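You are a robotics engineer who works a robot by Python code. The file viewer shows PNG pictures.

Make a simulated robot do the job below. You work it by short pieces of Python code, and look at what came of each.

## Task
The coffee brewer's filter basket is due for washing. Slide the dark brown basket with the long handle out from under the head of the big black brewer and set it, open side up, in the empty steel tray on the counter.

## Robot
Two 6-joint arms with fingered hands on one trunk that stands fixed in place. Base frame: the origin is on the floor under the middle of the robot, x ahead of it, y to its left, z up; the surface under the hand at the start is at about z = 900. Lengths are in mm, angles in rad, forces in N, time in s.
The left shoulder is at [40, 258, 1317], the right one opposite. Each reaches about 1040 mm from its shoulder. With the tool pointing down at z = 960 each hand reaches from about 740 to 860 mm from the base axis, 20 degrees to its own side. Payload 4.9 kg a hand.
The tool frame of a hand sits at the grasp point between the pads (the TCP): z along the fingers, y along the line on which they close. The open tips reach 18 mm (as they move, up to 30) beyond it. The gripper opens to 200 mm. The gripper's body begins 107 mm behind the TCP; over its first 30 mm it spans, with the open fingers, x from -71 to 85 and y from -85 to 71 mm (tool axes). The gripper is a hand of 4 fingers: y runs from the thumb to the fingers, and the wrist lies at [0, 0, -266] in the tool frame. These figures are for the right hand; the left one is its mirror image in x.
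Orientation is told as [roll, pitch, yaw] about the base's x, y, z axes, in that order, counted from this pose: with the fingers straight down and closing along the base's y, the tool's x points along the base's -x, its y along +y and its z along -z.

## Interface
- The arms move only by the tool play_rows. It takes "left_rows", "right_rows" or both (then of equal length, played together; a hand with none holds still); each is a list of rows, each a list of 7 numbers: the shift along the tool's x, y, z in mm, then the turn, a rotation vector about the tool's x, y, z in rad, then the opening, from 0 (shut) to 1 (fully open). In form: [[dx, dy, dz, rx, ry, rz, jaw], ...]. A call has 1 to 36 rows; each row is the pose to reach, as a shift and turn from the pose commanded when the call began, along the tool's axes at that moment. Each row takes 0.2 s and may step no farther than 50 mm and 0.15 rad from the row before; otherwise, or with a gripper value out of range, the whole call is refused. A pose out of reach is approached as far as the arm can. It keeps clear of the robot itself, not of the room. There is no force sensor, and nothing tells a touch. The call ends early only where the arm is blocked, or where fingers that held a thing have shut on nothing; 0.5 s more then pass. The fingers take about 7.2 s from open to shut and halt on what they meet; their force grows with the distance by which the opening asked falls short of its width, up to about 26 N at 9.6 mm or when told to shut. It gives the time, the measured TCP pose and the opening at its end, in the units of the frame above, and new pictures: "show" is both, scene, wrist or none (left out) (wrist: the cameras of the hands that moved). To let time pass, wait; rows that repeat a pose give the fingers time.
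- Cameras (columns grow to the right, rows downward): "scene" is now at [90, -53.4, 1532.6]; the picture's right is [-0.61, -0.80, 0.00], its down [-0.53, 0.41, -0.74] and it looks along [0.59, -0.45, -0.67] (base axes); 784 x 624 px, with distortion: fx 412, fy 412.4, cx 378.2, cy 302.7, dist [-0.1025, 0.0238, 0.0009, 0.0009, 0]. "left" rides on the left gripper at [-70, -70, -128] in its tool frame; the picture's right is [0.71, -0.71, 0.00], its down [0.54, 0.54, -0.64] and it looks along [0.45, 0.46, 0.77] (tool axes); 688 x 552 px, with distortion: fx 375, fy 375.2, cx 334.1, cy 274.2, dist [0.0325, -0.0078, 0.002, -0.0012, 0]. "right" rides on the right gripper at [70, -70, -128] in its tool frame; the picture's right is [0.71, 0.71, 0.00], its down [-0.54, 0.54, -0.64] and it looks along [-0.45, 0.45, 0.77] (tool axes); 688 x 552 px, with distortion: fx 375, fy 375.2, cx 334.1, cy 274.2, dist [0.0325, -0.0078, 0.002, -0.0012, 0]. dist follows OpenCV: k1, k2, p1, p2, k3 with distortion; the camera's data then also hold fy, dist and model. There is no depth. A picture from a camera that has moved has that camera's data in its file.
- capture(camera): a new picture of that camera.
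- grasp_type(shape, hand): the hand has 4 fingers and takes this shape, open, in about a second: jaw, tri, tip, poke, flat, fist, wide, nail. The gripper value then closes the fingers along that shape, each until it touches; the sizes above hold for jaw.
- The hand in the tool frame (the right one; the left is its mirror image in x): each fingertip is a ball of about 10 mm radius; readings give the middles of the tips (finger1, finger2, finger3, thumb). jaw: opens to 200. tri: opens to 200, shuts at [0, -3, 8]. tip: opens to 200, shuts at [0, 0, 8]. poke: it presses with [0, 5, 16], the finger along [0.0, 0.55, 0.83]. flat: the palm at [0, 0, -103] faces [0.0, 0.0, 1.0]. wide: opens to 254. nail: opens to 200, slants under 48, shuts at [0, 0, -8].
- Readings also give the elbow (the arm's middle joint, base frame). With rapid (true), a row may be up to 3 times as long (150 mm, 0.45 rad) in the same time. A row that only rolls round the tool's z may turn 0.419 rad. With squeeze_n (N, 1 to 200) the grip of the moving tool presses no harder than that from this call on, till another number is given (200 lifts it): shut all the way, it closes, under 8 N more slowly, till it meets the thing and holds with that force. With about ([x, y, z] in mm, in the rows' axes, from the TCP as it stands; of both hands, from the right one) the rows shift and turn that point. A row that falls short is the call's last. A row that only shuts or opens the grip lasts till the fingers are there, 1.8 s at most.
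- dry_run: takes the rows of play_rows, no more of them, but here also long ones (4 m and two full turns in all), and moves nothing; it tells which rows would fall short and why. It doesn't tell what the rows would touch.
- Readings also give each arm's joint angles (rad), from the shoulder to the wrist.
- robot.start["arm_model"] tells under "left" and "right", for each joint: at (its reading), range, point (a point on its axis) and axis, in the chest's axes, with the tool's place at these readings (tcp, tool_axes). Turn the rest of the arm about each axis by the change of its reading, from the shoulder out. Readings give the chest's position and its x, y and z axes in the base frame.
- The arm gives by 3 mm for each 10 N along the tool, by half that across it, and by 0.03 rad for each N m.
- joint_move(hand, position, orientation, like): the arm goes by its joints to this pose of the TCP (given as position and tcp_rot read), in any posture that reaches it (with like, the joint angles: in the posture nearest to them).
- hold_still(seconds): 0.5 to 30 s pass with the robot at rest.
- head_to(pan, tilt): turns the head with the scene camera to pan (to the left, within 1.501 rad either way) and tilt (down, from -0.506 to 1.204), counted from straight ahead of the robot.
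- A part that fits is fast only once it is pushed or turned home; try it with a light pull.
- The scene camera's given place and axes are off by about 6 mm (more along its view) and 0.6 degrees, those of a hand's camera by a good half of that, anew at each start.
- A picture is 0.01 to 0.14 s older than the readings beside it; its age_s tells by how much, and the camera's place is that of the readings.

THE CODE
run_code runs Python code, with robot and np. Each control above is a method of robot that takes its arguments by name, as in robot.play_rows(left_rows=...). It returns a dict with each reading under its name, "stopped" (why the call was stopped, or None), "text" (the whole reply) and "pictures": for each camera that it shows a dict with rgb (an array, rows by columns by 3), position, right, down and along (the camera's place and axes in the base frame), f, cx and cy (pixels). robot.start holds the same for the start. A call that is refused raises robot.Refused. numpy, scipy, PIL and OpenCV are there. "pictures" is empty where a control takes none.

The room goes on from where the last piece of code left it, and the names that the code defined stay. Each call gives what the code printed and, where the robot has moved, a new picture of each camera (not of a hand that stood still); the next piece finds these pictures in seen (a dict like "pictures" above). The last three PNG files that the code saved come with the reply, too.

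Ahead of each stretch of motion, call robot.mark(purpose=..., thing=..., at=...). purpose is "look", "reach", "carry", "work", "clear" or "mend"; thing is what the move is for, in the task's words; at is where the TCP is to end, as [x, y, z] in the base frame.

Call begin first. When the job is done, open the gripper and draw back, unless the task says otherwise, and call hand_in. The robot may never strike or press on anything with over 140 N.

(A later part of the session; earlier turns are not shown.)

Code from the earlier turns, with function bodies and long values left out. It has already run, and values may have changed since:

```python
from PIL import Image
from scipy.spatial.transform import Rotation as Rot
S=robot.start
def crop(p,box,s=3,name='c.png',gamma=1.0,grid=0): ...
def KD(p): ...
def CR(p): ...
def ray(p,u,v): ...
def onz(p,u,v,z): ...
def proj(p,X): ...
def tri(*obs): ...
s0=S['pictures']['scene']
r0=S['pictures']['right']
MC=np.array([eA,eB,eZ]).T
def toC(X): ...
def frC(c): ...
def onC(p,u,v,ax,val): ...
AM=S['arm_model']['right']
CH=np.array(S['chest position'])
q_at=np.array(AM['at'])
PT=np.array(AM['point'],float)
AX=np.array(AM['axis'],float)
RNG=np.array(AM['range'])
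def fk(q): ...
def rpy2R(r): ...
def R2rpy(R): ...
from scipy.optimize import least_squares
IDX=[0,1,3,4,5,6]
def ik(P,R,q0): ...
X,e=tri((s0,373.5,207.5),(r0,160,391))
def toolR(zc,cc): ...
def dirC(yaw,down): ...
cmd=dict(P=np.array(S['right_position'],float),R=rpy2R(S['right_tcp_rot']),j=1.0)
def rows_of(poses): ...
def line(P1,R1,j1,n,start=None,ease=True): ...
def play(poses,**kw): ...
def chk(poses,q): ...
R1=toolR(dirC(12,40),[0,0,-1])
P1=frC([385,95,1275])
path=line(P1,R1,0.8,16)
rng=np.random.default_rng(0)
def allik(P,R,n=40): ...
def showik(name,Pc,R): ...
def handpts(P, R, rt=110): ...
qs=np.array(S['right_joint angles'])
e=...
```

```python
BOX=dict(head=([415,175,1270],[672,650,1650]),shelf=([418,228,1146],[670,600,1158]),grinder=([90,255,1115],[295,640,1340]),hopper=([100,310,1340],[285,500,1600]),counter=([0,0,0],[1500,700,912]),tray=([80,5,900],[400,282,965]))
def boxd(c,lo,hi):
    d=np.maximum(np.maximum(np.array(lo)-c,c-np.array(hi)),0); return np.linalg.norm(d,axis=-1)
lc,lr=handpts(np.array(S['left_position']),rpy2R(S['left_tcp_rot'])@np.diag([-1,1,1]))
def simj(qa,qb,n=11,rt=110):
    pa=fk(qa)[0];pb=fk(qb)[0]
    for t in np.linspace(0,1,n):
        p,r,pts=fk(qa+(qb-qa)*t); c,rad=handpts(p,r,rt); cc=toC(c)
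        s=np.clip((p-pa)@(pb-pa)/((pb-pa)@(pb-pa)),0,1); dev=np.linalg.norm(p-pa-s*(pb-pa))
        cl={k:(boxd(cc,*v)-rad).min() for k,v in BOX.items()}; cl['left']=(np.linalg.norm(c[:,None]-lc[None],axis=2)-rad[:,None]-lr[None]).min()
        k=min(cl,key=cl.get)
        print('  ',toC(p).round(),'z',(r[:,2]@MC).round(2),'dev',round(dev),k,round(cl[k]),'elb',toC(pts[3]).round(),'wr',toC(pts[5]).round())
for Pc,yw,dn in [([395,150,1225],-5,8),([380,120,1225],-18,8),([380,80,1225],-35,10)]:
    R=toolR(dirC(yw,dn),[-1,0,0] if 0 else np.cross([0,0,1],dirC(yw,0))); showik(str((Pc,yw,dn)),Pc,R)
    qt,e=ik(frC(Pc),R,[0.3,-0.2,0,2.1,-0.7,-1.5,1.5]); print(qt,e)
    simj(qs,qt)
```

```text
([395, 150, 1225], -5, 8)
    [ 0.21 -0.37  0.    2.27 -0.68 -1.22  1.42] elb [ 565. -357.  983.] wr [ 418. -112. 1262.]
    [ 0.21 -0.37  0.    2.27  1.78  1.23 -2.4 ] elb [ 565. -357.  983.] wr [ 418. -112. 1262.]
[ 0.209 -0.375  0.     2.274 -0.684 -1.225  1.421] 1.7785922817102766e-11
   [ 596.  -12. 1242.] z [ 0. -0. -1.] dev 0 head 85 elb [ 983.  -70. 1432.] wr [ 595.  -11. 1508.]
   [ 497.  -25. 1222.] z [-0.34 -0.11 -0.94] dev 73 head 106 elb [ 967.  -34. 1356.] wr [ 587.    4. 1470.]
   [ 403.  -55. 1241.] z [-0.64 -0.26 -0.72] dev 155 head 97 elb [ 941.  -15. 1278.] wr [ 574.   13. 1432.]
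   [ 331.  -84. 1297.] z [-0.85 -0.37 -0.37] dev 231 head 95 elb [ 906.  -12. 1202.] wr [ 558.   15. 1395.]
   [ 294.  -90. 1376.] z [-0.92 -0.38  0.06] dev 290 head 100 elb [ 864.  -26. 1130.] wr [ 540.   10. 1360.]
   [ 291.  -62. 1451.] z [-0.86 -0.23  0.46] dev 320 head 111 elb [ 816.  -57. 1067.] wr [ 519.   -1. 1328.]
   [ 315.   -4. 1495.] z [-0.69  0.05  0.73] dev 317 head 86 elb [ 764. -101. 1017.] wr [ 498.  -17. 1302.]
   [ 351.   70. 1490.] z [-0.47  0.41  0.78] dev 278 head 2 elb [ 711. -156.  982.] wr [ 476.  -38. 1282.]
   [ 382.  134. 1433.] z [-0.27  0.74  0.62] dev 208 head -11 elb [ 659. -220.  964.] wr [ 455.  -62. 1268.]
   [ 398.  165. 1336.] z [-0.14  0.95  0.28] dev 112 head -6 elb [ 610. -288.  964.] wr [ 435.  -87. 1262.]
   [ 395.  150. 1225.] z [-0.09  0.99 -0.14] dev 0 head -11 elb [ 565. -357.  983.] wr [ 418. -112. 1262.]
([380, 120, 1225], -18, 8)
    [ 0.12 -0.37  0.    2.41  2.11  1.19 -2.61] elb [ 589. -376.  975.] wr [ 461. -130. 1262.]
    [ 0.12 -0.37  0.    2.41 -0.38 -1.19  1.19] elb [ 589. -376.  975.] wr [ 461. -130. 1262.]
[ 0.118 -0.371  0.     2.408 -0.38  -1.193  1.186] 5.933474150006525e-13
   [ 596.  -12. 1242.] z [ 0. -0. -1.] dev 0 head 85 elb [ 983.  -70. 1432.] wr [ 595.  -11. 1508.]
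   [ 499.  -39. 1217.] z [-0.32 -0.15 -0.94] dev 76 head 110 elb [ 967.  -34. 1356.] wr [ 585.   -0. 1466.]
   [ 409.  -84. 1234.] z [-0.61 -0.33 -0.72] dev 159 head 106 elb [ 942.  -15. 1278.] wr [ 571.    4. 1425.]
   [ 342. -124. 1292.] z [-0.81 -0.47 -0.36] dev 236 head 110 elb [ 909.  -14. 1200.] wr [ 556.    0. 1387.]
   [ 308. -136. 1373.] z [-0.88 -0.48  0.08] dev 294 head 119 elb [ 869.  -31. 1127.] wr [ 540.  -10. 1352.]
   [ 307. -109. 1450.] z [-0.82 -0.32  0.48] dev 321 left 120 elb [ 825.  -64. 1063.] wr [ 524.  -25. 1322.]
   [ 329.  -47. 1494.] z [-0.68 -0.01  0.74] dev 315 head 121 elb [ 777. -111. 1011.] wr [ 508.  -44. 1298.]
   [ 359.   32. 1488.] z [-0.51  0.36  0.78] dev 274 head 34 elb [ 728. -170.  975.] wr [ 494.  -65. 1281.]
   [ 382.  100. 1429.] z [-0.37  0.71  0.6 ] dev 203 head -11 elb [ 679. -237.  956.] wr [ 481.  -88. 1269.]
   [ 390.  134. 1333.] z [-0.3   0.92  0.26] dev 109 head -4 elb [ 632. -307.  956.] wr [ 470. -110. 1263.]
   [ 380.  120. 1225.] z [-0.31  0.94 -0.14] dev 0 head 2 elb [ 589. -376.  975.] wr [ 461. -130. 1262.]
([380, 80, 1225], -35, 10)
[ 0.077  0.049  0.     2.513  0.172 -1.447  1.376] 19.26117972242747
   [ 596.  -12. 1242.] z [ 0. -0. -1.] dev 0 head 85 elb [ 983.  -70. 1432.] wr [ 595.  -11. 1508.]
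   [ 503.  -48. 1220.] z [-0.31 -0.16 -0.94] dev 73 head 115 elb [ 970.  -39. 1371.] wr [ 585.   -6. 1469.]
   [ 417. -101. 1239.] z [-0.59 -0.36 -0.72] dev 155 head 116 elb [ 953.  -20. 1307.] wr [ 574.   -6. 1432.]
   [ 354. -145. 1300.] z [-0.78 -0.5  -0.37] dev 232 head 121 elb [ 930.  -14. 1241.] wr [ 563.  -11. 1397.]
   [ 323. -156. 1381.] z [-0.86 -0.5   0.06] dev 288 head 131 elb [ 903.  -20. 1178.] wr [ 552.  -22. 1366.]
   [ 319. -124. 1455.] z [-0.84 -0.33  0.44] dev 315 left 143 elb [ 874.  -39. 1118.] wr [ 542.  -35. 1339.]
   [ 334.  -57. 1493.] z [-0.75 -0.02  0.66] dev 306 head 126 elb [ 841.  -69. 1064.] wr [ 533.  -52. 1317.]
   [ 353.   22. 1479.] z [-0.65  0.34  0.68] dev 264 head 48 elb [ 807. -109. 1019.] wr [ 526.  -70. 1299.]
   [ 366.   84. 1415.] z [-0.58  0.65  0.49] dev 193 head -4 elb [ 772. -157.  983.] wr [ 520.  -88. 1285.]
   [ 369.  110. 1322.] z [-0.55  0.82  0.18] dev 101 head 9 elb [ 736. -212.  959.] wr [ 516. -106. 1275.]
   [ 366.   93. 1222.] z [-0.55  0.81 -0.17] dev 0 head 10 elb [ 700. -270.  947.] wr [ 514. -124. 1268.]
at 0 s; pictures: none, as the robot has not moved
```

```python
def rod(a,t):
    K=np.array([[0,-a[2],a[1]],[a[2],0,-a[0]],[-a[1],a[0],0]]); return np.eye(3)+np.sin(t)*K+(1-np.cos(t))*K@K
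AXn=np.array([a/max(np.linalg.norm(a),1e-9) for a in AX]); TA=np.array(AM['tool_axes']).T; TCP0=np.array(AM['tcp'])
def fk(q):
    R=np.eye(3); t=np.zeros(3); pts=[]
    for i in range(7):
        pts.append(R@PT[i]+t+CH)
        if i==2: continue
        Ri=rod(AXn[i],q[i]-q_at[i]); t=t+R@(PT[i]-Ri@PT[i]); R=R@Ri
    return R@TCP0+t+CH, R@TA, np.array(pts)
def metr(qa,qb,n=9,rt0=110,rt1=110):
    pa=fk(qa)[0];pb=fk(qb)[0];L=0;Ang=0;dev=0;cl=1e9;zmin=1e9;prev=None
    for t in np.linspace(0,1,n):
        p,r,pts=fk(qa+(qb-qa)*t); c,rad=handpts(p,r,rt0+(rt1-rt0)*t); cc=toC(c)
        s=np.clip((p-pa)@(pb-pa)/((pb-pa)@(pb-pa)),0,1); dev=max(dev,np.linalg.norm(p-pa-s*(pb-pa)))
        cl=min([cl]+[(boxd(cc,*v)-rad).min() for v in BOX.values()]); zmin=min(zmin,p[2])
        if prev: L+=np.linalg.norm(p-prev[0]); Ang+=np.arccos(np.clip((np.trace(r@prev[1].T)-1)/2,-1,1))
        prev=(p,r)
    return L,Ang,dev,cl,min(pa[2],pb[2])-zmin
res=[]
import itertools,time
t0=time.time()
for cam in ('L','U','R'):
  cd=lambda yw:{'L':np.cross([0,0,1],dirC(yw,0)),'R':-np.cross([0,0,1],dirC(yw,0)),'U':np.array([0,0,-1.])}[cam]
  qG,e=ik(frC([385,200,1222]),toolR(dirC(0,5),cd(0)),[0.3,-0.2,0,2.1,-0.7,-1.2,0.]); print(cam,qG,e)
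  for a,b,z,yw,dn in itertools.product([340,380,420],[40,80,120],[1200,1260],[-60,-45,-30],[0,15]):
    q,e=ik(frC([a,b,z]),toolR(dirC(yw,dn),cd(yw)),[0.1,0.6,0,2.3,0.2,-1.2,qG[6]])
    if e>0.5 or q[1]>1.3 or q[3]>2.47 or q[5]>-0.4: continue
    m=metr(qs,q); m2=metr(q,qG,5,110,40)
    res.append((m[0]+m2[0]+100*(m[1]+m2[1]),cam,(a,b,z,yw,dn),q,m,m2))
print(time.time()-t0,len(res))
for r in sorted([r for r in res if r[4][2]<195 and r[4][3]>25 and r[4][4]<45],key=lambda r:r[0])[:25]: print(round(r[0]),r[1],r[2],r[3].round(2),np.round(r[4],1),np.round(r[5],1))
```

```text
L [ 0.301 -0.191  0.     2.102 -0.715 -1.293  1.664] 3.5479708987550585e-13
U [ 0.301 -0.192  0.     2.102 -0.716 -1.293  0.093] 5.600587552456757e-13
R [ 0.301 -0.192  0.     2.102 -0.716 -1.293 -1.478] 7.539243236769887e-13
5.3871941566467285 39
1182 U (340, 80, 1200, -60, 0) [-0.27  1.26  0.    2.41 -0.17 -0.68  0.88] [550.2   2.7 184.9  38.1   3. ] [237.    1.3  49.2 -11.    0. ]
1182 L (340, 80, 1200, -60, 0) [-0.27  1.26  0.    2.41 -0.17 -0.68  2.46] [549.8   2.7 184.8  38.1   3. ] [237.2   1.3  49.3 -11.    0. ]
1256 R (340, 80, 1200, -60, 0) [-0.27  1.25  0.    2.41 -0.17 -0.68 -0.69] [550.5   3.4 185.1  38.1   3. ] [236.7   1.3  49.1 -11.    0. ]
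at 0 s; pictures: none, as the robot has not moved
```

```python
from scipy.optimize import minimize
qG,e=ik(frC([385,200,1222]),toolR(dirC(0,5),[-1,0,0]),[0.3,-0.2,0,2.1,-0.7,-1.2,1.6])
def cost(x):
    q=np.zeros(7);q[IDX]=x
    m=metr(qs,q); m2=metr(q,q+(qG-q)*0.6,4,110,60); m3=metr(q+(qG-q)*0.6,qG,3,60,40)
    pen=5*max(0,m[2]-170)+5*max(0,50-m[3])+5*max(0,m[4]-35)+2000*max(0,q[1]-1.15)+2000*max(0,q[3]-2.42)+2000*max(0,q[5]+0.55)+3*max(0,15-m2[3])
    return m[0]+m2[0]+m3[0]+100*(m[1]+m2[1]+m3[1])+pen
o=minimize(cost,[-0.27,1.15,2.4,-0.17,-0.68,2.0],method='Nelder-Mead',options=dict(maxfev=1500,xatol=0.005,fatol=0.5))
qM=np.zeros(7);qM[IDX]=o.x;print(qM,o.fun,metr(qs,qM),metr(qM,qG,9,110,40))
simj(qs,qM); simj(qM,qG,6,60)
```

```text
[-0.27   1.15   0.     2.42  -0.178 -0.55   2.241] 1297.4180884149946 (np.float64(543.1474913683275), np.float64(2.6958008462583196), np.float64(175.88151349961774), np.float64(70.57736759341955), np.float64(6.348915551860273)) (np.float64(248.86524159532382), np.float64(1.3159091556328137), np.float64(41.859915058884916), np.float64(-11.0), np.float64(0.0))
   [ 596.  -12. 1242.] z [ 0. -0. -1.] dev 0 head 85 elb [ 983.  -70. 1432.] wr [ 595.  -11. 1508.]
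   [ 540.  -33. 1213.] z [-0.17 -0.11 -0.98] dev 40 head 110 elb [ 975.  -53. 1408.] wr [ 584.   -4. 1473.]
   [ 484.  -64. 1197.] z [-0.34 -0.24 -0.91] dev 83 head 110 elb [ 968.  -40. 1382.] wr [ 575.   -1. 1438.]
   [ 431.  -97. 1197.] z [-0.51 -0.37 -0.78] dev 123 head 110 elb [ 962.  -30. 1355.] wr [ 567.    0. 1404.]
   [ 385. -122. 1212.] z [-0.67 -0.45 -0.59] dev 156 head 111 elb [ 958.  -25. 1326.] wr [ 562.   -2. 1370.]
   [ 347. -131. 1237.] z [-0.8  -0.47 -0.37] dev 176 head 116 elb [ 956.  -23. 1297.] wr [ 559.   -6. 1336.]
   [ 318. -120. 1261.] z [-0.9  -0.4  -0.16] dev 178 head 123 elb [ 955.  -26. 1268.] wr [ 558.  -13. 1304.]
   [ 301.  -90. 1276.] z [-0.97 -0.25  0.01] dev 161 head 132 elb [ 956.  -33. 1239.] wr [ 558.  -22. 1274.]
   [ 297.  -45. 1274.] z [-0.99 -0.04  0.11] dev 124 head 137 elb [ 958.  -43. 1211.] wr [ 560.  -33. 1245.]
   [ 305.    6. 1249.] z [-0.97  0.2   0.12] dev 70 head 121 elb [ 962.  -58. 1185.] wr [ 564.  -46. 1218.]
   [ 328.   51. 1201.] z [-0.91  0.42  0.03] dev 0 head 71 elb [ 967.  -76. 1160.] wr [ 569.  -60. 1193.]
   [ 328.   51. 1201.] z [-0.91  0.42  0.03] dev 0 head 93 elb [ 967.  -76. 1160.] wr [ 569.  -60. 1193.]
   [ 355.  127. 1242.] z [-0.74  0.64  0.19] dev 30 head 28 elb [ 928. -112. 1077.] wr [ 552.  -44. 1192.]
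   [ 387.  182. 1258.] z [-0.52  0.82  0.25] dev 39 head -11 elb [ 861. -151. 1010.] wr [ 525.  -35. 1191.]
   [ 409.  214. 1253.] z [-0.29  0.93  0.21] dev 42 head -11 elb [ 774. -191.  968.] wr [ 487.  -34. 1197.]
   [ 409.  220. 1237.] z [-0.11  0.99  0.09] dev 34 head -11 elb [ 677. -235.  957.] wr [ 439.  -43. 1213.]
   [ 385.  200. 1222.] z [ 0.    1.   -0.09] dev 0 head -5 elb [ 582. -284.  976.] wr [ 385.  -65. 1245.]
at 0 s; pictures: none, as the robot has not moved
```

```python
from PIL import ImageDraw
def boxlines(lo,hi):
    c=np.array([[x,y,z] for x in (lo[0],hi[0]) for y in (lo[1],hi[1]) for z in (lo[2],hi[2])],float)
    return [np.linspace(c[i],c[j],8) for i in range(8) for j in range(i+1,8) if bin(i^j).count('1')==1]
def circ(a,b,z,r): 
    t=np.linspace(0,2*np.pi,49); return np.c_[a+r*np.cos(t),b+r*np.sin(t),z+0*t]
def overlay(p,lines,box,s,name,gamma=0.6):
    crop(p,box,s,name,gamma,10 if s>=4 else 20); im=Image.open(name); d=ImageDraw.Draw(im)
    for L,col in lines:
        for l in L:
            uv=(proj(p,frC(l))-box[:2]+0.5)*s; d.line([tuple(x) for x in uv],fill=col)
    im.save(name)
overlay(s0,[([circ(543,340,1155,47),circ(543,340,1230,76)],'lime'),(boxlines([382,331,1206],[469,349,1222]),'lime'),(boxlines([534,179,1206],[552,266,1222]),'red')],(350,125,540,265),6,'a.png')
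```

```text
at 0 s; pictures: a.png
```

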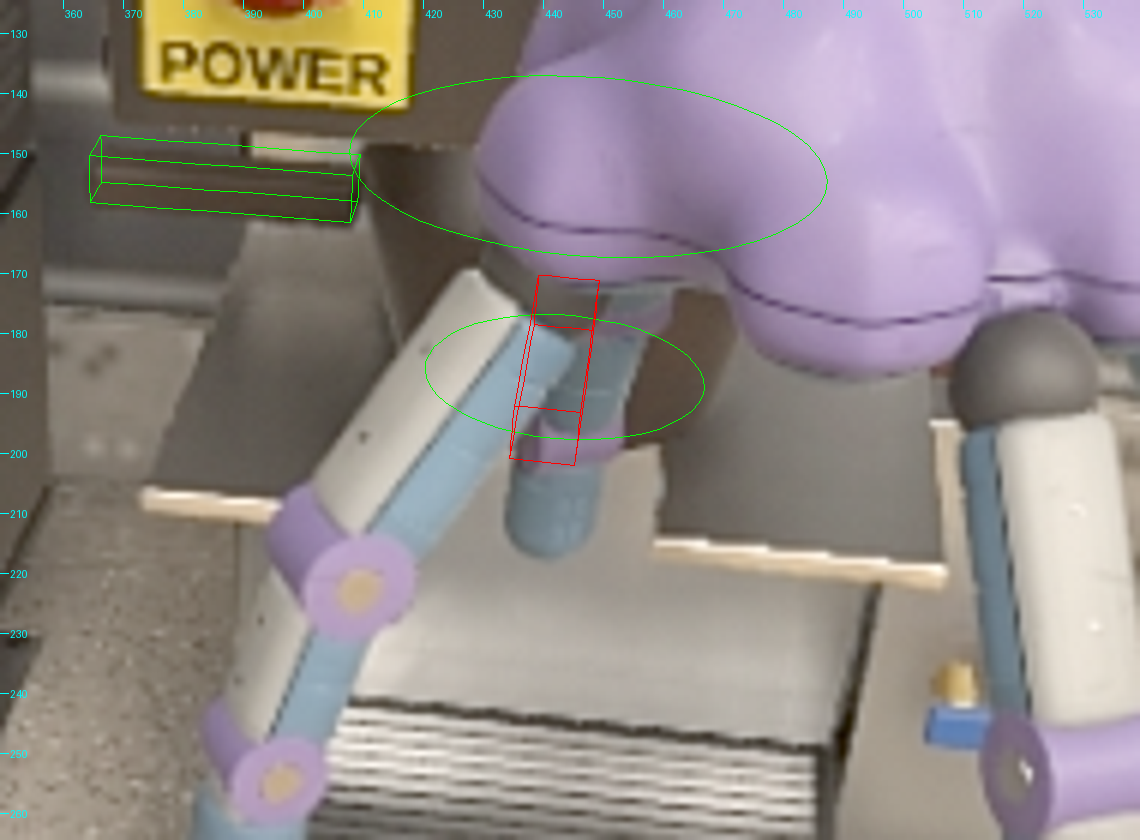

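```python
PM,RM,_=fk(qM)
U,_,Vt=np.linalg.svd(RM);RM=U@Vt
robot.mark(purpose='reach',thing='handle of the filter basket',at=[float(x) for x in PM])
try:
    r=robot.joint_move(hand='right',position=[float(x) for x in PM],orientation=[float(x) for x in R2rpy(RM)],like=[float(x) for x in qM])
    print(r['text']); cmd.update(P=PM,R=RM)
    print(toC(r['right_position']),toC(PM))
except robot.Refused as e: print('refused',e)
```

```text
clock: 7.4
left_position: [736.5, 51.7, 1322.1]
left_tcp_rot: [0.001, -0.002, -0.369]
left_width: 199.8
left_shape: jaw
left_fingertips: [[-109.6, 0.1, 7.8], [-0.1, 110.1, 7.7], [110.4, -0.1, 8.2], [-0.1, -111.1, 8.7]]
left_joint angles: [1.833, -0.272, 0.0, 0.208, 1.257, -2.737, 2.679]
left_elbow: [379.6, 158.1, 1441.9]
right_position: [591.3, -269.2, 1200.5]
right_tcp_rot: [1.624, 0.732, -1.245]
right_width: 199.8
right_shape: jaw
right_fingertips: [[109.2, 0.6, 7.8], [0.4, 109.4, 8.9], [-108.4, -0.1, 7.5], [0.4, -110.1, 7.7]]
right_joint angles: [-0.274, 1.127, 0.0, 2.419, 2.679, 0.545, -1.194]
right_elbow: [26.1, -596.2, 1152.9]
chest position: [-0.4, 0.1, 1316.1]
chest axes: [[1.0, 0.0, 0.0], [0.0, 1.0, 0.0001], [0.0, -0.0001, 1.0]]
head pan, tilt: [-0.651, 0.731]
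[ 329.161   51.206 1200.5  ] [ 328.481   51.417 1201.195]
at 7 s; pictures: scene, right
```

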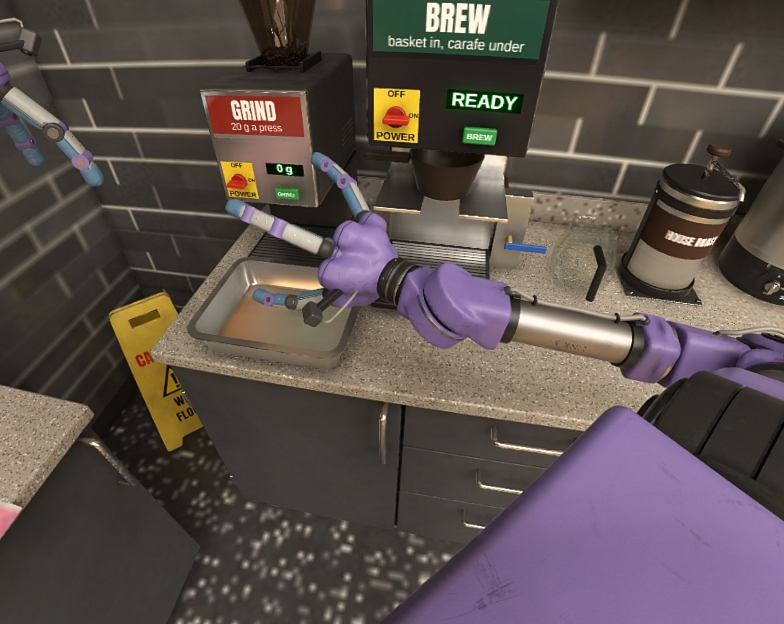

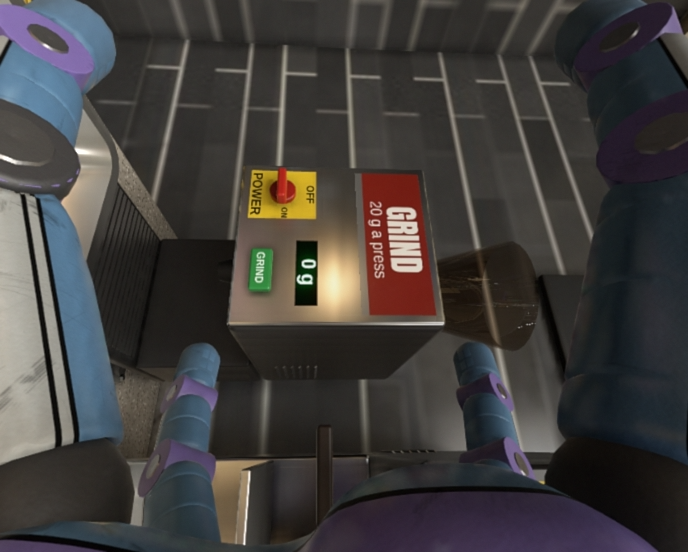

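```python
s1=seen['scene'];r1=seen['right']; qnow=np.array(r['right_joint angles'])
crop(s1,(355,125,545,235),7,'a.png',0.5,10)
crop(r1,(220,410,440,540),6,'b.png',0.55,10)
crop(s1,(210,135,540,365),4,'c.png',0.8,20)
print(toC(r1['position']))
```

```text
[ 402.266  -91.476 1190.6  ]
at 7 s; pictures: a.png, b.png, c.png
```

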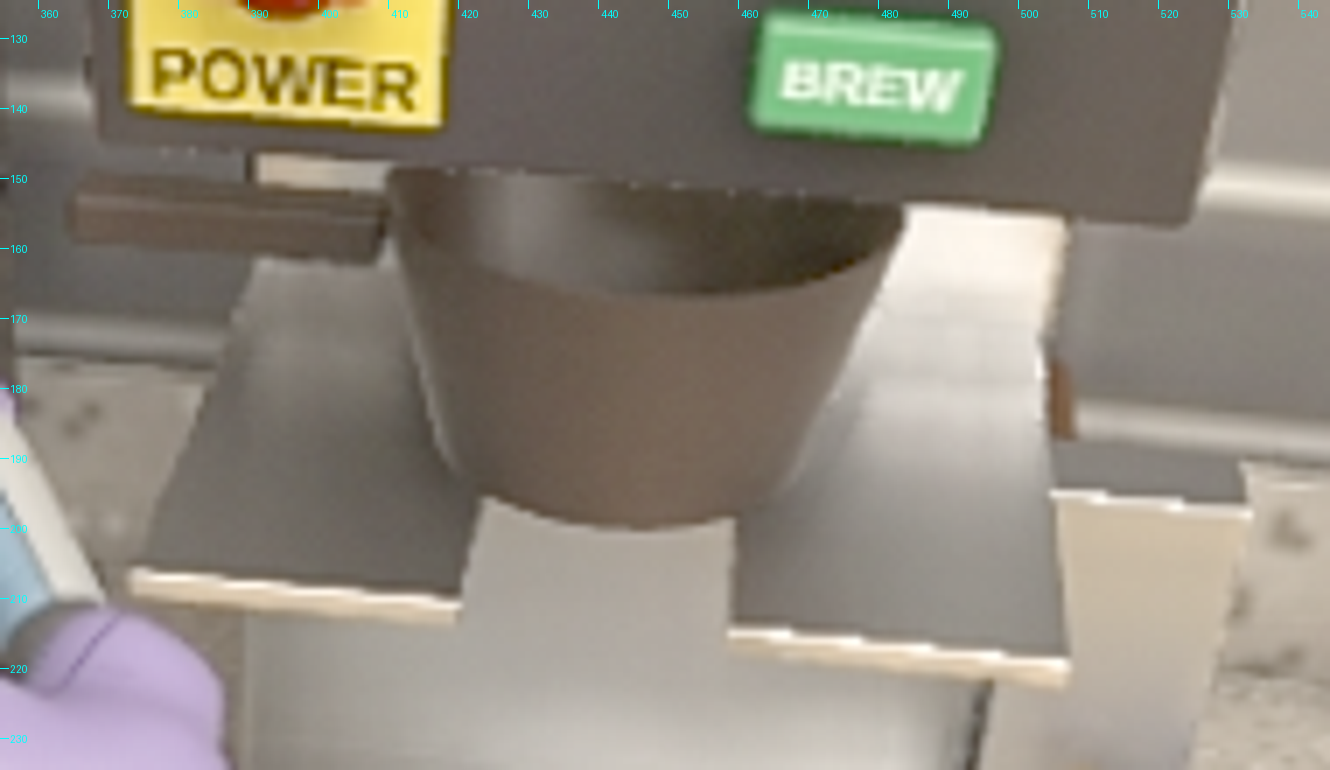

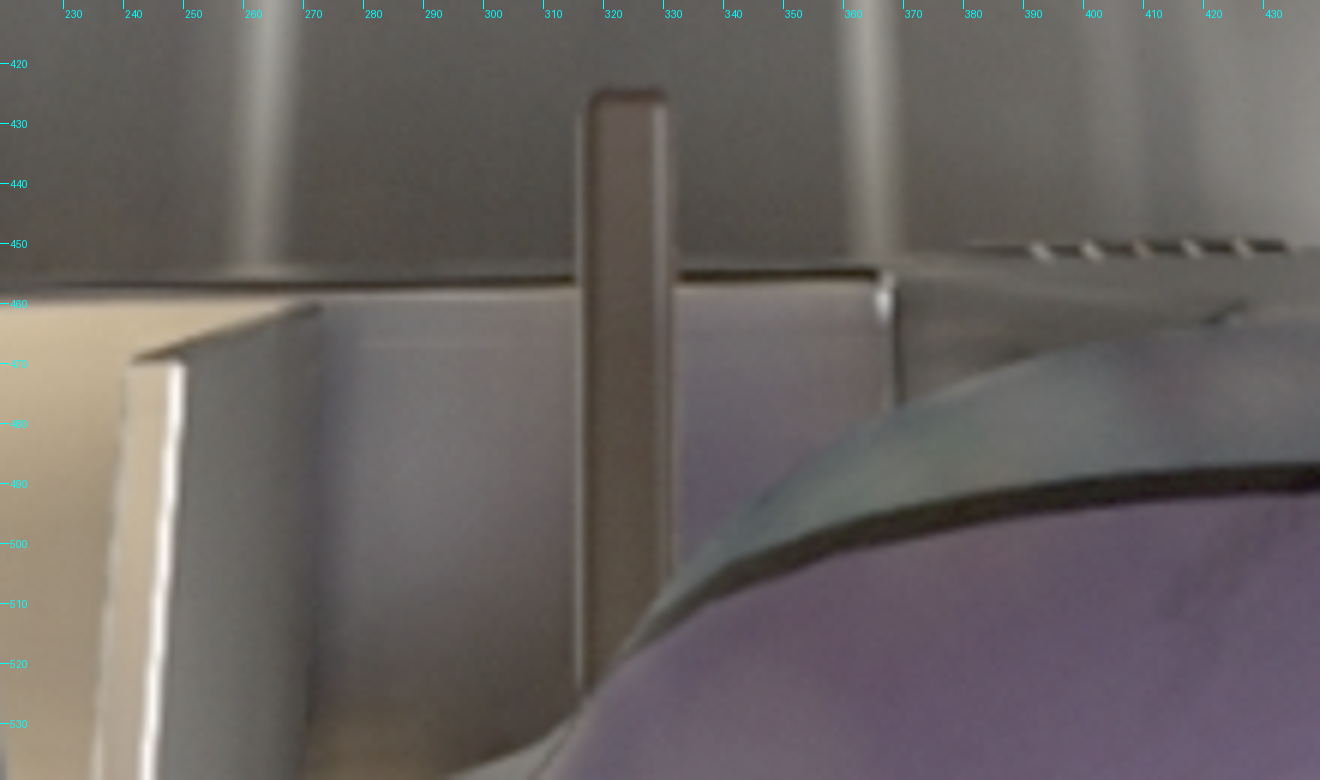

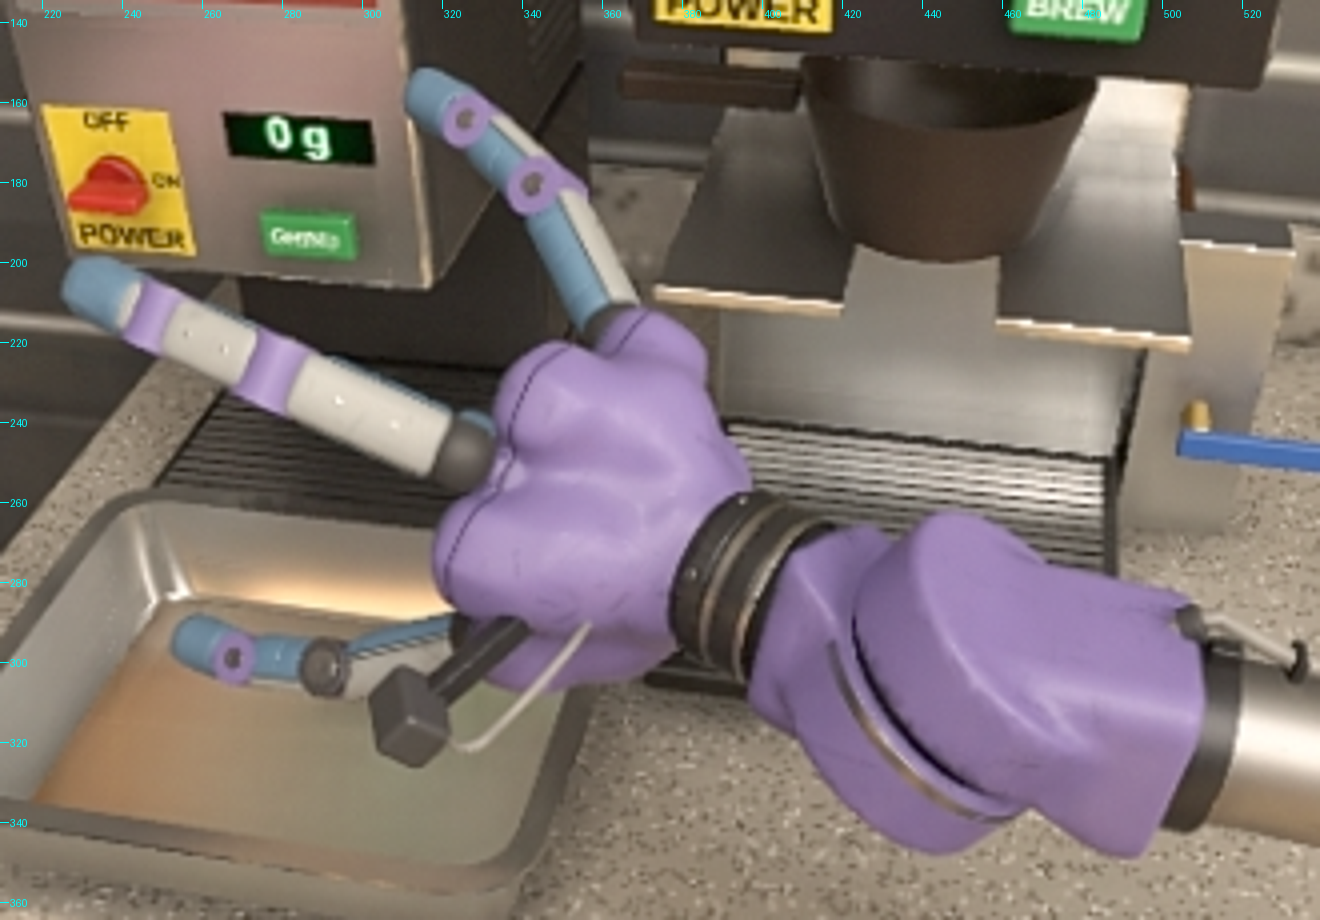

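```python
def T(n,*o):
    X,e=tri(*o); print(n,toC(X).round(1),np.round(e,1)); return toC(X)
T('handle tip front top',(s1,365,152.3),(r1,330,424.5))
T('handle tip front bot',(s1,364.7,158.7),(r1,317,424.5))
T('shelf FL top',(s1,373.2,206),(r1,249,469.5),(r0,158.5,393))
T('shelf BL top',(s1,391,161),(r1,273,460.5))
T('grinder TR',(s1,306.5,91),(r1,444,323))
T('grinder BR',(s1,317,206.5),(r1,227.5,324.5))
T('grinder TL',(s1,200,89),(r1,424,171))
T('grinder BL',(s1,227,198.5),(r1,245,166))
T('disp TR',(s1,303,164.5),(r1,318,306))
print('head bottom at column',[onC(r1,367.5,462,1,b).round(1) for b in (440,455,470)])
for z in (1260,1265,1270,1275,1280): print(z,[toC(onz(s1,*uv,z)).round() for uv in [(368.5,145),(525,157)]])
print('front bottom of head (r1)',[onC(r1,424,462,1,b).round(1) for b in (210,220,230,240)])
# fingers in scene view
Pm=np.array(r['right_position']);Rm=rpy2R(r['right_tcp_rot'])
print(proj(s1,Pm+np.array(r['right_fingertips'])@Rm.T))
def ontool(p,u,v,Pm,Rm,ax):
    o,d=ray(p,u,v); o=(o-Pm)@Rm; d=d@Rm; return o-d*o[ax]/d[ax]
print('f2',[ontool(s1,*uv,Pm,Rm,0).round() for uv in [(317,158),(325.5,164),(342.5,180.5),(362,217)]])
print('f1',[ontool(s1,*uv,Pm,Rm,1).round() for uv in [(233,207),(247,213.5),(277,227),(325,248)]])
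print('th',[ontool(s1,*uv,Pm,Rm,0).round() for uv in [(258,295),(267.5,299),(290,301),(328,295)]])
```

```text
handle tip front top [ 379.6  342.3 1214.2] [1.2 1.2]
handle tip front bot [ 379.   342.7 1200.4] [0.8 0.8]
shelf FL top [ 415.6  240.  1148.6] [3.3 2.3 1.9]
shelf BL top [ 413.8  467.9 1146.3] [0.4 0.4]
grinder TR [ 282.2  298.7 1338.2] [3.5 3.5]
grinder BR [ 281.6  302.3 1103.6] [0.9 0.9]
grinder TL [  74.8  292.5 1338.7] [1.9 1.9]
grinder BL [  72.7  297.1 1106.1] [2.1 2.1]
disp TR [ 263.5  294.4 1199.7] [1.5 1.5]
head bottom at column [array([ 417.2,  440. , 1267.3]), array([ 417.6,  455. , 1269.5]), array([ 418.1,  470. , 1271.6])]
1260 [array([ 405.,  263., 1260.]), array([ 677.,  268., 1260.])]
1265 [array([ 408.,  250., 1265.]), array([ 675.,  255., 1265.])]
1270 [array([ 411.,  237., 1270.]), array([ 673.,  242., 1270.])]
1275 [array([ 414.,  224., 1275.]), array([ 671.,  229., 1275.])]
1280 [array([ 417.,  211., 1280.]), array([ 669.,  216., 1280.])]
front bottom of head (r1) [array([ 411.2,  210. , 1275.4]), array([ 411.5,  220. , 1278.2]), array([ 411.8,  230. , 1281. ]), array([ 412.1,  240. , 1283.8])]
[[235.244 209.673]
 [315.332 163.012]
 [324.722 245.295]
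 [258.55  296.011]]
f2 [array([ -0., 117.,  10.]), array([  0., 113.,  -9.]), array([  0.,  99., -49.]), array([   0.,   62., -104.])]
f1 [array([67.,  0., 59.]), array([61.,  0., 35.]), array([36.,  0., -4.]), array([-22.,   0., -54.])]
th [array([   0., -109.,   10.]), array([   0., -107.,  -10.]), array([  0., -92., -50.]), array([   0.,  -56., -106.])]
at 7 s; pictures: none, as the robot has not moved
```

```python
rim=[(410,149.5),(413,156),(420,161),(430,164.7),(440,166.3),(452,167),(465,165.7),(475,162.7),(481,158.7),(483.7,154.5)]
bot=[(418.5,190.5),(423.5,195.3),(432,198.5),(440,199.8),(447,200.1),(455,199.3),(460,197.7),(466,194)]
def cfit(P):
    s=least_squares(lambda x:np.linalg.norm(P-x[:2],axis=1)-x[2],[543,350,60]);return s.x.round(1),np.abs(s.fun).max().round(1)
for z in (1215,1220,1225,1230): print(z,cfit(np.array([toC(onz(s1,*uv,z))[:2] for uv in rim])))
print('bot',cfit(np.array([toC(onz(s1,*uv,1148))[:2] for uv in bot])))
print('shelf',[toC(onz(s1,*uv,1148))[:2].round() for uv in [(373.2,206),(420.5,210.2),(458.7,213.8),(507.3,218.7),(423.5,195.5),(459.5,198.5)]])
print('handle top',[toC(onz(s1,*uv,1214.5))[:2].round() for uv in [(365,152.2),(366.5,149),(408,155.3),(408,151.8)]])
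print('knob',[onC(s1,*uv,1,215).round() for uv in [(383,121),(409,122),(396,107),(396,127)]],'btn',[onC(s1,*uv,1,228).round() for uv in [(462,128),(495,145)]])
def finger(rt):
    a0=np.radians([33,20,8]);a1=np.radians([-7,-31,-52]);L=np.array([66,42,20.])
    def pts(t):
        a=a0+(a1-a0)*t; return np.array([55,-105.])+np.r_[[[0,0]],np.cumsum(np.c_[L*np.sin(a),L*np.cos(a)],0)]
    ts=np.linspace(0,1.05,22); rr=[pts(t)[-1,0] for t in ts]; return pts(np.interp(-rt,-np.array(rr),ts))
for rt in (110,60,35,24,10): print(rt,finger(rt).round().tolist())
from functools import lru_cache
@lru_cache(None)
def handL(rt):
    F=finger(rt);L=[]
    for u in ([1,0],[0,1],[-1,0],[0,-1]):
        for k,(n,ra,rb) in enumerate([(6,13,13),(4,13,11.5),(3,11.5,10)]):
            for t in np.linspace(0,1,n):
                p=F[k]+(F[k+1]-F[k])*t; L.append([u[0]*p[0],u[1]*p[0],p[1],ra+(rb-ra)*t])
    for t in np.linspace(0,2*np.pi,32,endpoint=False):
        for rr,z in ((61,-113),(61,-135),(45,-160)): L.append([rr*np.cos(t),rr*np.sin(t),z,10])
    L+=[[74,-74,-137,20],[0,0,-195,40],[0,0,-240,55],[0,0,-266,68]]
    return np.array(L)
BOX=dict(head=([411,237,1271],[673,650,1650]),knob=([432,208,1300],[475,240,1345]),btn=([570,225,1285],[625,240,1318]),shelf=([414,240,1141],[671,600,1148]),grinder=([72,295,1104],[283,640,1339]),gknob=([95,265,1130],[255,300,1175]),counter=([0,0,0],[1500,700,910]),
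 trF=([80,5,900],[400,22,965]),trB=([80,265,900],[400,282,965]),trL=([80,5,900],[96,282,965]),trR=([383,5,900],[400,282,965]),drip=([418,204,900],[670,600,946]))
def clear(P,R,rt):
    L=handL(int(round(rt)));cc=toC(P+L[:,:3]@R.T)
    cl={k:round(float((boxd(cc,*v)-L[:,3]).min())) for k,v in BOX.items()}
    return sorted(cl.items(),key=lambda x:x[1])[:3]
def RL(yw,dn): return toolR(dirC(yw,dn),np.cross([0,0,1],dirC(yw,0)))
def gpose(cC,yw,dn,off=14): R=RL(yw,dn); return frC(cC)-off*R[:,2],R
qq=np.array([0.3,0.3,0,2.1,1.8,1.3,-2.])
for yw in (5,10,15,20,25):
  for dn in (0,4,8):
    P,R=gpose([406,350,1207.5],yw,dn); q,e=ik(P,R,qq); print('G',yw,dn,q.round(2),round(e,1),clear(P,R,35))
for cb in (285,305):
  for de in (30,40,50):
    c=np.array([543-137*np.cos(np.radians(de)),cb-137*np.sin(np.radians(de)),1207.5])
    P,R=gpose(c,15-de,4); q,e=ik(P,R,qq); print('cb',cb,'de',de,c.round(),q.round(2),round(e,1),clear(P,R,24))
    for dn in (45,55,65):
        P,R=gpose(c,-de,dn); q2,e=ik(P,R,q); print('      ',dn,q2.round(2),round(e,1),clear(P,R,40))
```

```text
1215 (array([540.1, 373.6,  72.7]), np.float64(2.0))
1220 (array([540.4, 360.8,  71.6]), np.float64(2.0))
1225 (array([540.7, 347.9,  70.4]), np.float64(2.0))
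1230 (array([541. , 335.1,  69.3]), np.float64(1.9))
bot (array([540.4, 347.4,  51. ]), np.float64(0.6))
shelf [array([417., 246.]), array([507., 248.]), array([578., 249.]), array([668., 250.]), array([506., 308.]), array([577., 310.])]
handle top [array([381., 341.]), array([380., 358.]), array([467., 342.]), array([465., 360.])]
knob [array([ 440.,  215., 1319.]), array([ 482.,  215., 1320.]), array([ 460.,  215., 1342.]), array([ 461.,  215., 1311.])] btn [array([ 565.,  228., 1313.]), array([ 620.,  228., 1290.])]
110 [[55.0, -105.0], [91.0, -50.0], [105.0, -10.0], [108.0, 10.0]]
60 [[55.0, -105.0], [71.0, -41.0], [67.0, 1.0], [60.0, 20.0]]
35 [[55.0, -105.0], [59.0, -39.0], [47.0, 1.0], [35.0, 17.0]]
24 [[55.0, -105.0], [54.0, -39.0], [38.0, -0.0], [24.0, 14.0]]
10 [[55.0, -105.0], [47.0, -39.0], [26.0, -3.0], [10.0, 9.0]]
G 5 0 [ 0.44  0.19  0.    1.77  1.8   1.3  -1.87] 0.0 [('shelf', 5), ('head', 6), ('knob', 29)]
G 5 4 [ 0.47  0.19  0.    1.78  1.85  1.38 -1.96] 0.0 [('head', 1), ('shelf', 8), ('knob', 20)]
G 5 8 [ 0.5   0.2   0.    1.78  1.89  1.47 -2.05] 0.0 [('head', -4), ('knob', 12), ('shelf', 12)]
G 10 0 [ 0.49  0.13  0.    1.7   1.66  1.35 -1.85] 0.0 [('shelf', 5), ('head', 8), ('knob', 34)]
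G 10 4 [ 0.52  0.14  0.    1.71  1.71  1.43 -1.94] 0.0 [('head', 2), ('shelf', 8), ('knob', 26)]
G 10 8 [ 0.55  0.14  0.    1.72  1.75  1.51 -2.02] 0.0 [('head', -3), ('shelf', 12), ('knob', 18)]
G 15 0 [ 0.54  0.09  0.    1.62  1.53  1.41 -1.83] 0.0 [('shelf', 5), ('head', 9), ('gknob', 28)]
G 15 4 [ 0.56  0.1   0.    1.63  1.58  1.48 -1.91] 0.0 [('head', 4), ('shelf', 8), ('knob', 32)]
G 15 8 [ 0.59  0.1   0.    1.64  1.62  1.56 -1.99] 0.0 [('head', -3), ('shelf', 12), ('knob', 24)]
G 20 0 [ 0.59  0.06  0.    1.54  1.41  1.48 -1.81] 0.0 [('shelf', 5), ('head', 9), ('gknob', 19)]
G 20 4 [ 0.62  0.06  0.    1.55  1.46  1.55 -1.89] 0.0 [('head', 4), ('shelf', 8), ('gknob', 28)]
G 20 8 [ 0.64  0.07  0.    1.56  1.5   1.62 -1.96] 0.0 [('head', -3), ('shelf', 12), ('grinder', 30)]
G 25 0 [ 0.65  0.04  0.    1.44  1.3   1.57 -1.79] 0.0 [('shelf', 5), ('head', 9), ('gknob', 13)]
G 25 4 [ 0.67  0.04  0.    1.46  1.34  1.62 -1.86] 0.0 [('head', 4), ('shelf', 8), ('grinder', 17)]
G 25 8 [ 0.7   0.05  0.    1.46  1.39  1.69 -1.93] 0.0 [('head', -1), ('shelf', 12), ('grinder', 16)]
cb 285 de 30 [ 424.  216. 1208.] [ 0.09  0.36  0.    2.31  2.22  1.39 -2.08] 0.0 [('head', 33), ('shelf', 35), ('knob', 46)]
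       45 [ 0.56  0.78  0.    2.12  2.84  2.34 -2.66] 0.0 [('knob', -9), ('head', -8), ('shelf', 34)]
       55 [ 0.68  0.7   0.    2.    2.6   2.68 -3.  ] 8.2 [('head', -13), ('knob', -13), ('shelf', 38)]
       65 [ 0.7   0.76  0.    1.92  2.73  2.73 -3.  ] 38.8 [('head', -13), ('knob', -13), ('shelf', 43)]
cb 285 de 40 [ 438.  197. 1208.] [-0.13  1.03  0.    2.42  2.48  1.41 -1.55] 0.0 [('head', 42), ('shelf', 46), ('knob', 52)]
       45 [ 0.58  0.79  0.    2.14  2.86  2.42 -2.81] 31.6 [('head', 2), ('knob', 2), ('shelf', 43)]
       55 [ 0.66  0.81  0.    2.03  2.86  2.61 -2.99] 7.1 [('knob', -9), ('head', -5), ('shelf', 47)]
       65 [ 0.66  0.83  0.    1.99  2.86  2.69 -3.  ] 33.4 [('head', -13), ('knob', -13), ('btn', 49)]
cb 285 de 50 [ 455.  180. 1208.] [-0.33  1.57  0.    2.45  2.46  1.43 -1.  ] 36.2 [('head', 52), ('shelf', 56), ('knob', 58)]
       45 [-0.37  1.92  0.    2.42  2.86  1.2  -0.85] 172.2 [('head', 13), ('knob', 13), ('btn', 43)]
       55 [ 0.62  0.82  0.    2.12  2.86  2.62 -3.  ] 49.1 [('knob', 3), ('head', 7), ('btn', 39)]
       65 [ 0.61  0.84  0.    2.1   2.86  2.68 -3.  ] 64.2 [('knob', -9), ('head', 0), ('btn', 38)]
cb 305 de 30 [ 424.  236. 1208.] [ 0.11  0.43  0.    2.27  2.26  1.39 -2.03] 0.0 [('head', 23), ('shelf', 25), ('knob', 39)]
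       45 [ 0.58  0.78  0.    2.06  2.86  2.29 -2.66] 1.4 [('head', -13), ('knob', -10), ('shelf', 27)]
       55 [ 0.7   0.69  0.    1.94  2.62  2.63 -3.  ] 6.1 [('head', -13), ('knob', -13), ('shelf', 31)]
       65 [ 0.72  0.75  0.    1.86  2.74  2.68 -3.  ] 38.4 [('head', -13), ('knob', -10), ('shelf', 35)]
cb 305 de 40 [ 438.  217. 1208.] [-0.12  1.09  0.    2.37  2.52  1.37 -1.48] 0.0 [('head', 30), ('shelf', 32), ('knob', 45)]
       45 [ 0.61  0.78  0.    2.09  2.86  2.4  -2.84] 34.1 [('head', -13), ('knob', 1), ('shelf', 31)]
       55 [ 0.68  0.8   0.    1.98  2.86  2.57 -3.  ] 8.7 [('head', -13), ('knob', -10), ('shelf', 35)]
       65 [ 0.67  0.81  0.    1.95  2.86  2.64 -3.  ] 36.6 [('head', -13), ('knob', -13), ('btn', 39)]
cb 305 de 50 [ 455.  200. 1208.] [-0.31  1.57  0.    2.4   2.49  1.36 -0.97] 37.3 [('head', 37), ('shelf', 39), ('knob', 52)]
       45 [-0.41  2.02  0.    2.32  2.86  1.04 -0.66] 174.6 [('head', -5), ('knob', 12), ('btn', 25)]
       55 [ 0.08  1.97  0.    2.02  1.98 -1.07  1.57] 0.0 [('head', -13), ('knob', 3), ('btn', 22)]
       65 [-0.1   2.31  0.    1.88  2.4  -0.98  1.32] 0.0 [('head', -13), ('knob', -9), ('btn', 24)]
at 7 s; pictures: none, as the robot has not moved
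```

```python
def ik5(P,zt,q0):
    # position and tool axis only
    I=[0,1,3,4,5]
    def f(x):
        q=np.zeros(7);q[I]=x;p,r,_=fk(q); return np.r_[p-P,300*(r[:,2]-zt)]
    lo=RNG[I,0].copy();hi=RNG[I,1].copy();hi[1]=1.5;lo[3]=-6;hi[3]=6;lo[4]=0
    s=least_squares(f,np.clip(np.array(q0)[I],lo+1e-3,hi-1e-3),bounds=(lo,hi));q=np.zeros(7);q[I]=s.x;return q,np.linalg.norm(s.fun)
for de in (60,75,90,105):
    c=np.array([542-135*np.cos(np.radians(de)),288-135*np.sin(np.radians(de)),1207.5]); print('delta',de,c.round())
    for dn in (55,62,70):
        row=[]
        for yw in (-100,-80,-60,-45,-30,-15,0):
            P,R=gpose(c,yw,dn); q,e=ik5(P,R[:,2],[0.5,0.8,0,2,2.8,2.2,0])
            row.append(f'{yw}: q1 {q[1]:.2f} q4 {q[4]:.2f} q5 {q[5]:.2f} c{clear(P,R,40)[0][1]}' if e<0.5 else f'{yw}: --')
        print('  ',dn,' | '.join(row))
```

```text
delta 60 [ 474.  171. 1208.]
   55 -100: q1 1.29 q4 4.27 q5 1.97 c-30 | -80: -- | -60: -- | -45: -- | -30: q1 1.01 q4 3.05 q5 2.52 c24 | -15: -- | 0: --
   62 -100: q1 1.06 q4 3.69 q5 2.47 c-25 | -80: q1 1.21 q4 3.91 q5 2.14 c-5 | -60: q1 1.21 q4 3.74 q5 2.16 c8 | -45: q1 1.05 q4 3.30 q5 2.48 c13 | -30: -- | -15: -- | 0: --
   70 -100: -- | -80: -- | -60: -- | -45: -- | -30: -- | -15: -- | 0: --
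delta 75 [ 507.  158. 1208.]
   55 -100: -- | -80: -- | -60: -- | -45: -- | -30: -- | -15: -- | 0: --
   62 -100: q1 1.41 q4 4.28 q5 2.01 c-11 | -80: -- | -60: -- | -45: -- | -30: q1 1.16 q4 3.29 q5 2.51 c32 | -15: -- | 0: --
   70 -100: q1 1.06 q4 3.33 q5 2.85 c-6 | -80: q1 1.16 q4 3.60 q5 2.52 c9 | -60: q1 1.15 q4 3.47 q5 2.55 c17 | -45: -- | -30: -- | -15: -- | 0: --
delta 90 [ 542.  153. 1208.]
   55 -100: -- | -80: -- | -60: -- | -45: -- | -30: -- | -15: -- | 0: --
   62 -100: -- | -80: -- | -60: -- | -45: -- | -30: -- | -15: q1 1.25 q4 3.20 q5 2.61 c36 | 0: --
   70 -100: q1 1.40 q4 4.08 q5 2.25 c-5 | -80: -- | -60: -- | -45: -- | -30: q1 1.28 q4 3.44 q5 2.55 c20 | -15: -- | 0: --
delta 105 [ 577.  158. 1208.]
   55 -100: -- | -80: -- | -60: -- | -45: -- | -30: -- | -15: -- | 0: --
   62 -100: -- | -80: -- | -60: -- | -45: -- | -30: -- | -15: -- | 0: --
   70 -100: -- | -80: -- | -60: -- | -45: -- | -30: -- | -15: -- | 0: --
at 7 s; pictures: none, as the robot has not moved
```

```python
crop(s0,(175,245,385,380),6,'a.png',0.8,10)
crop(r0,(185,230,425,415),5,'b.png',0.8,10)
crop(r1,(60,70,260,400),4,'c.png',0.7,10)
```

```text
at 7 s; pictures: a.png, b.png, c.png
```

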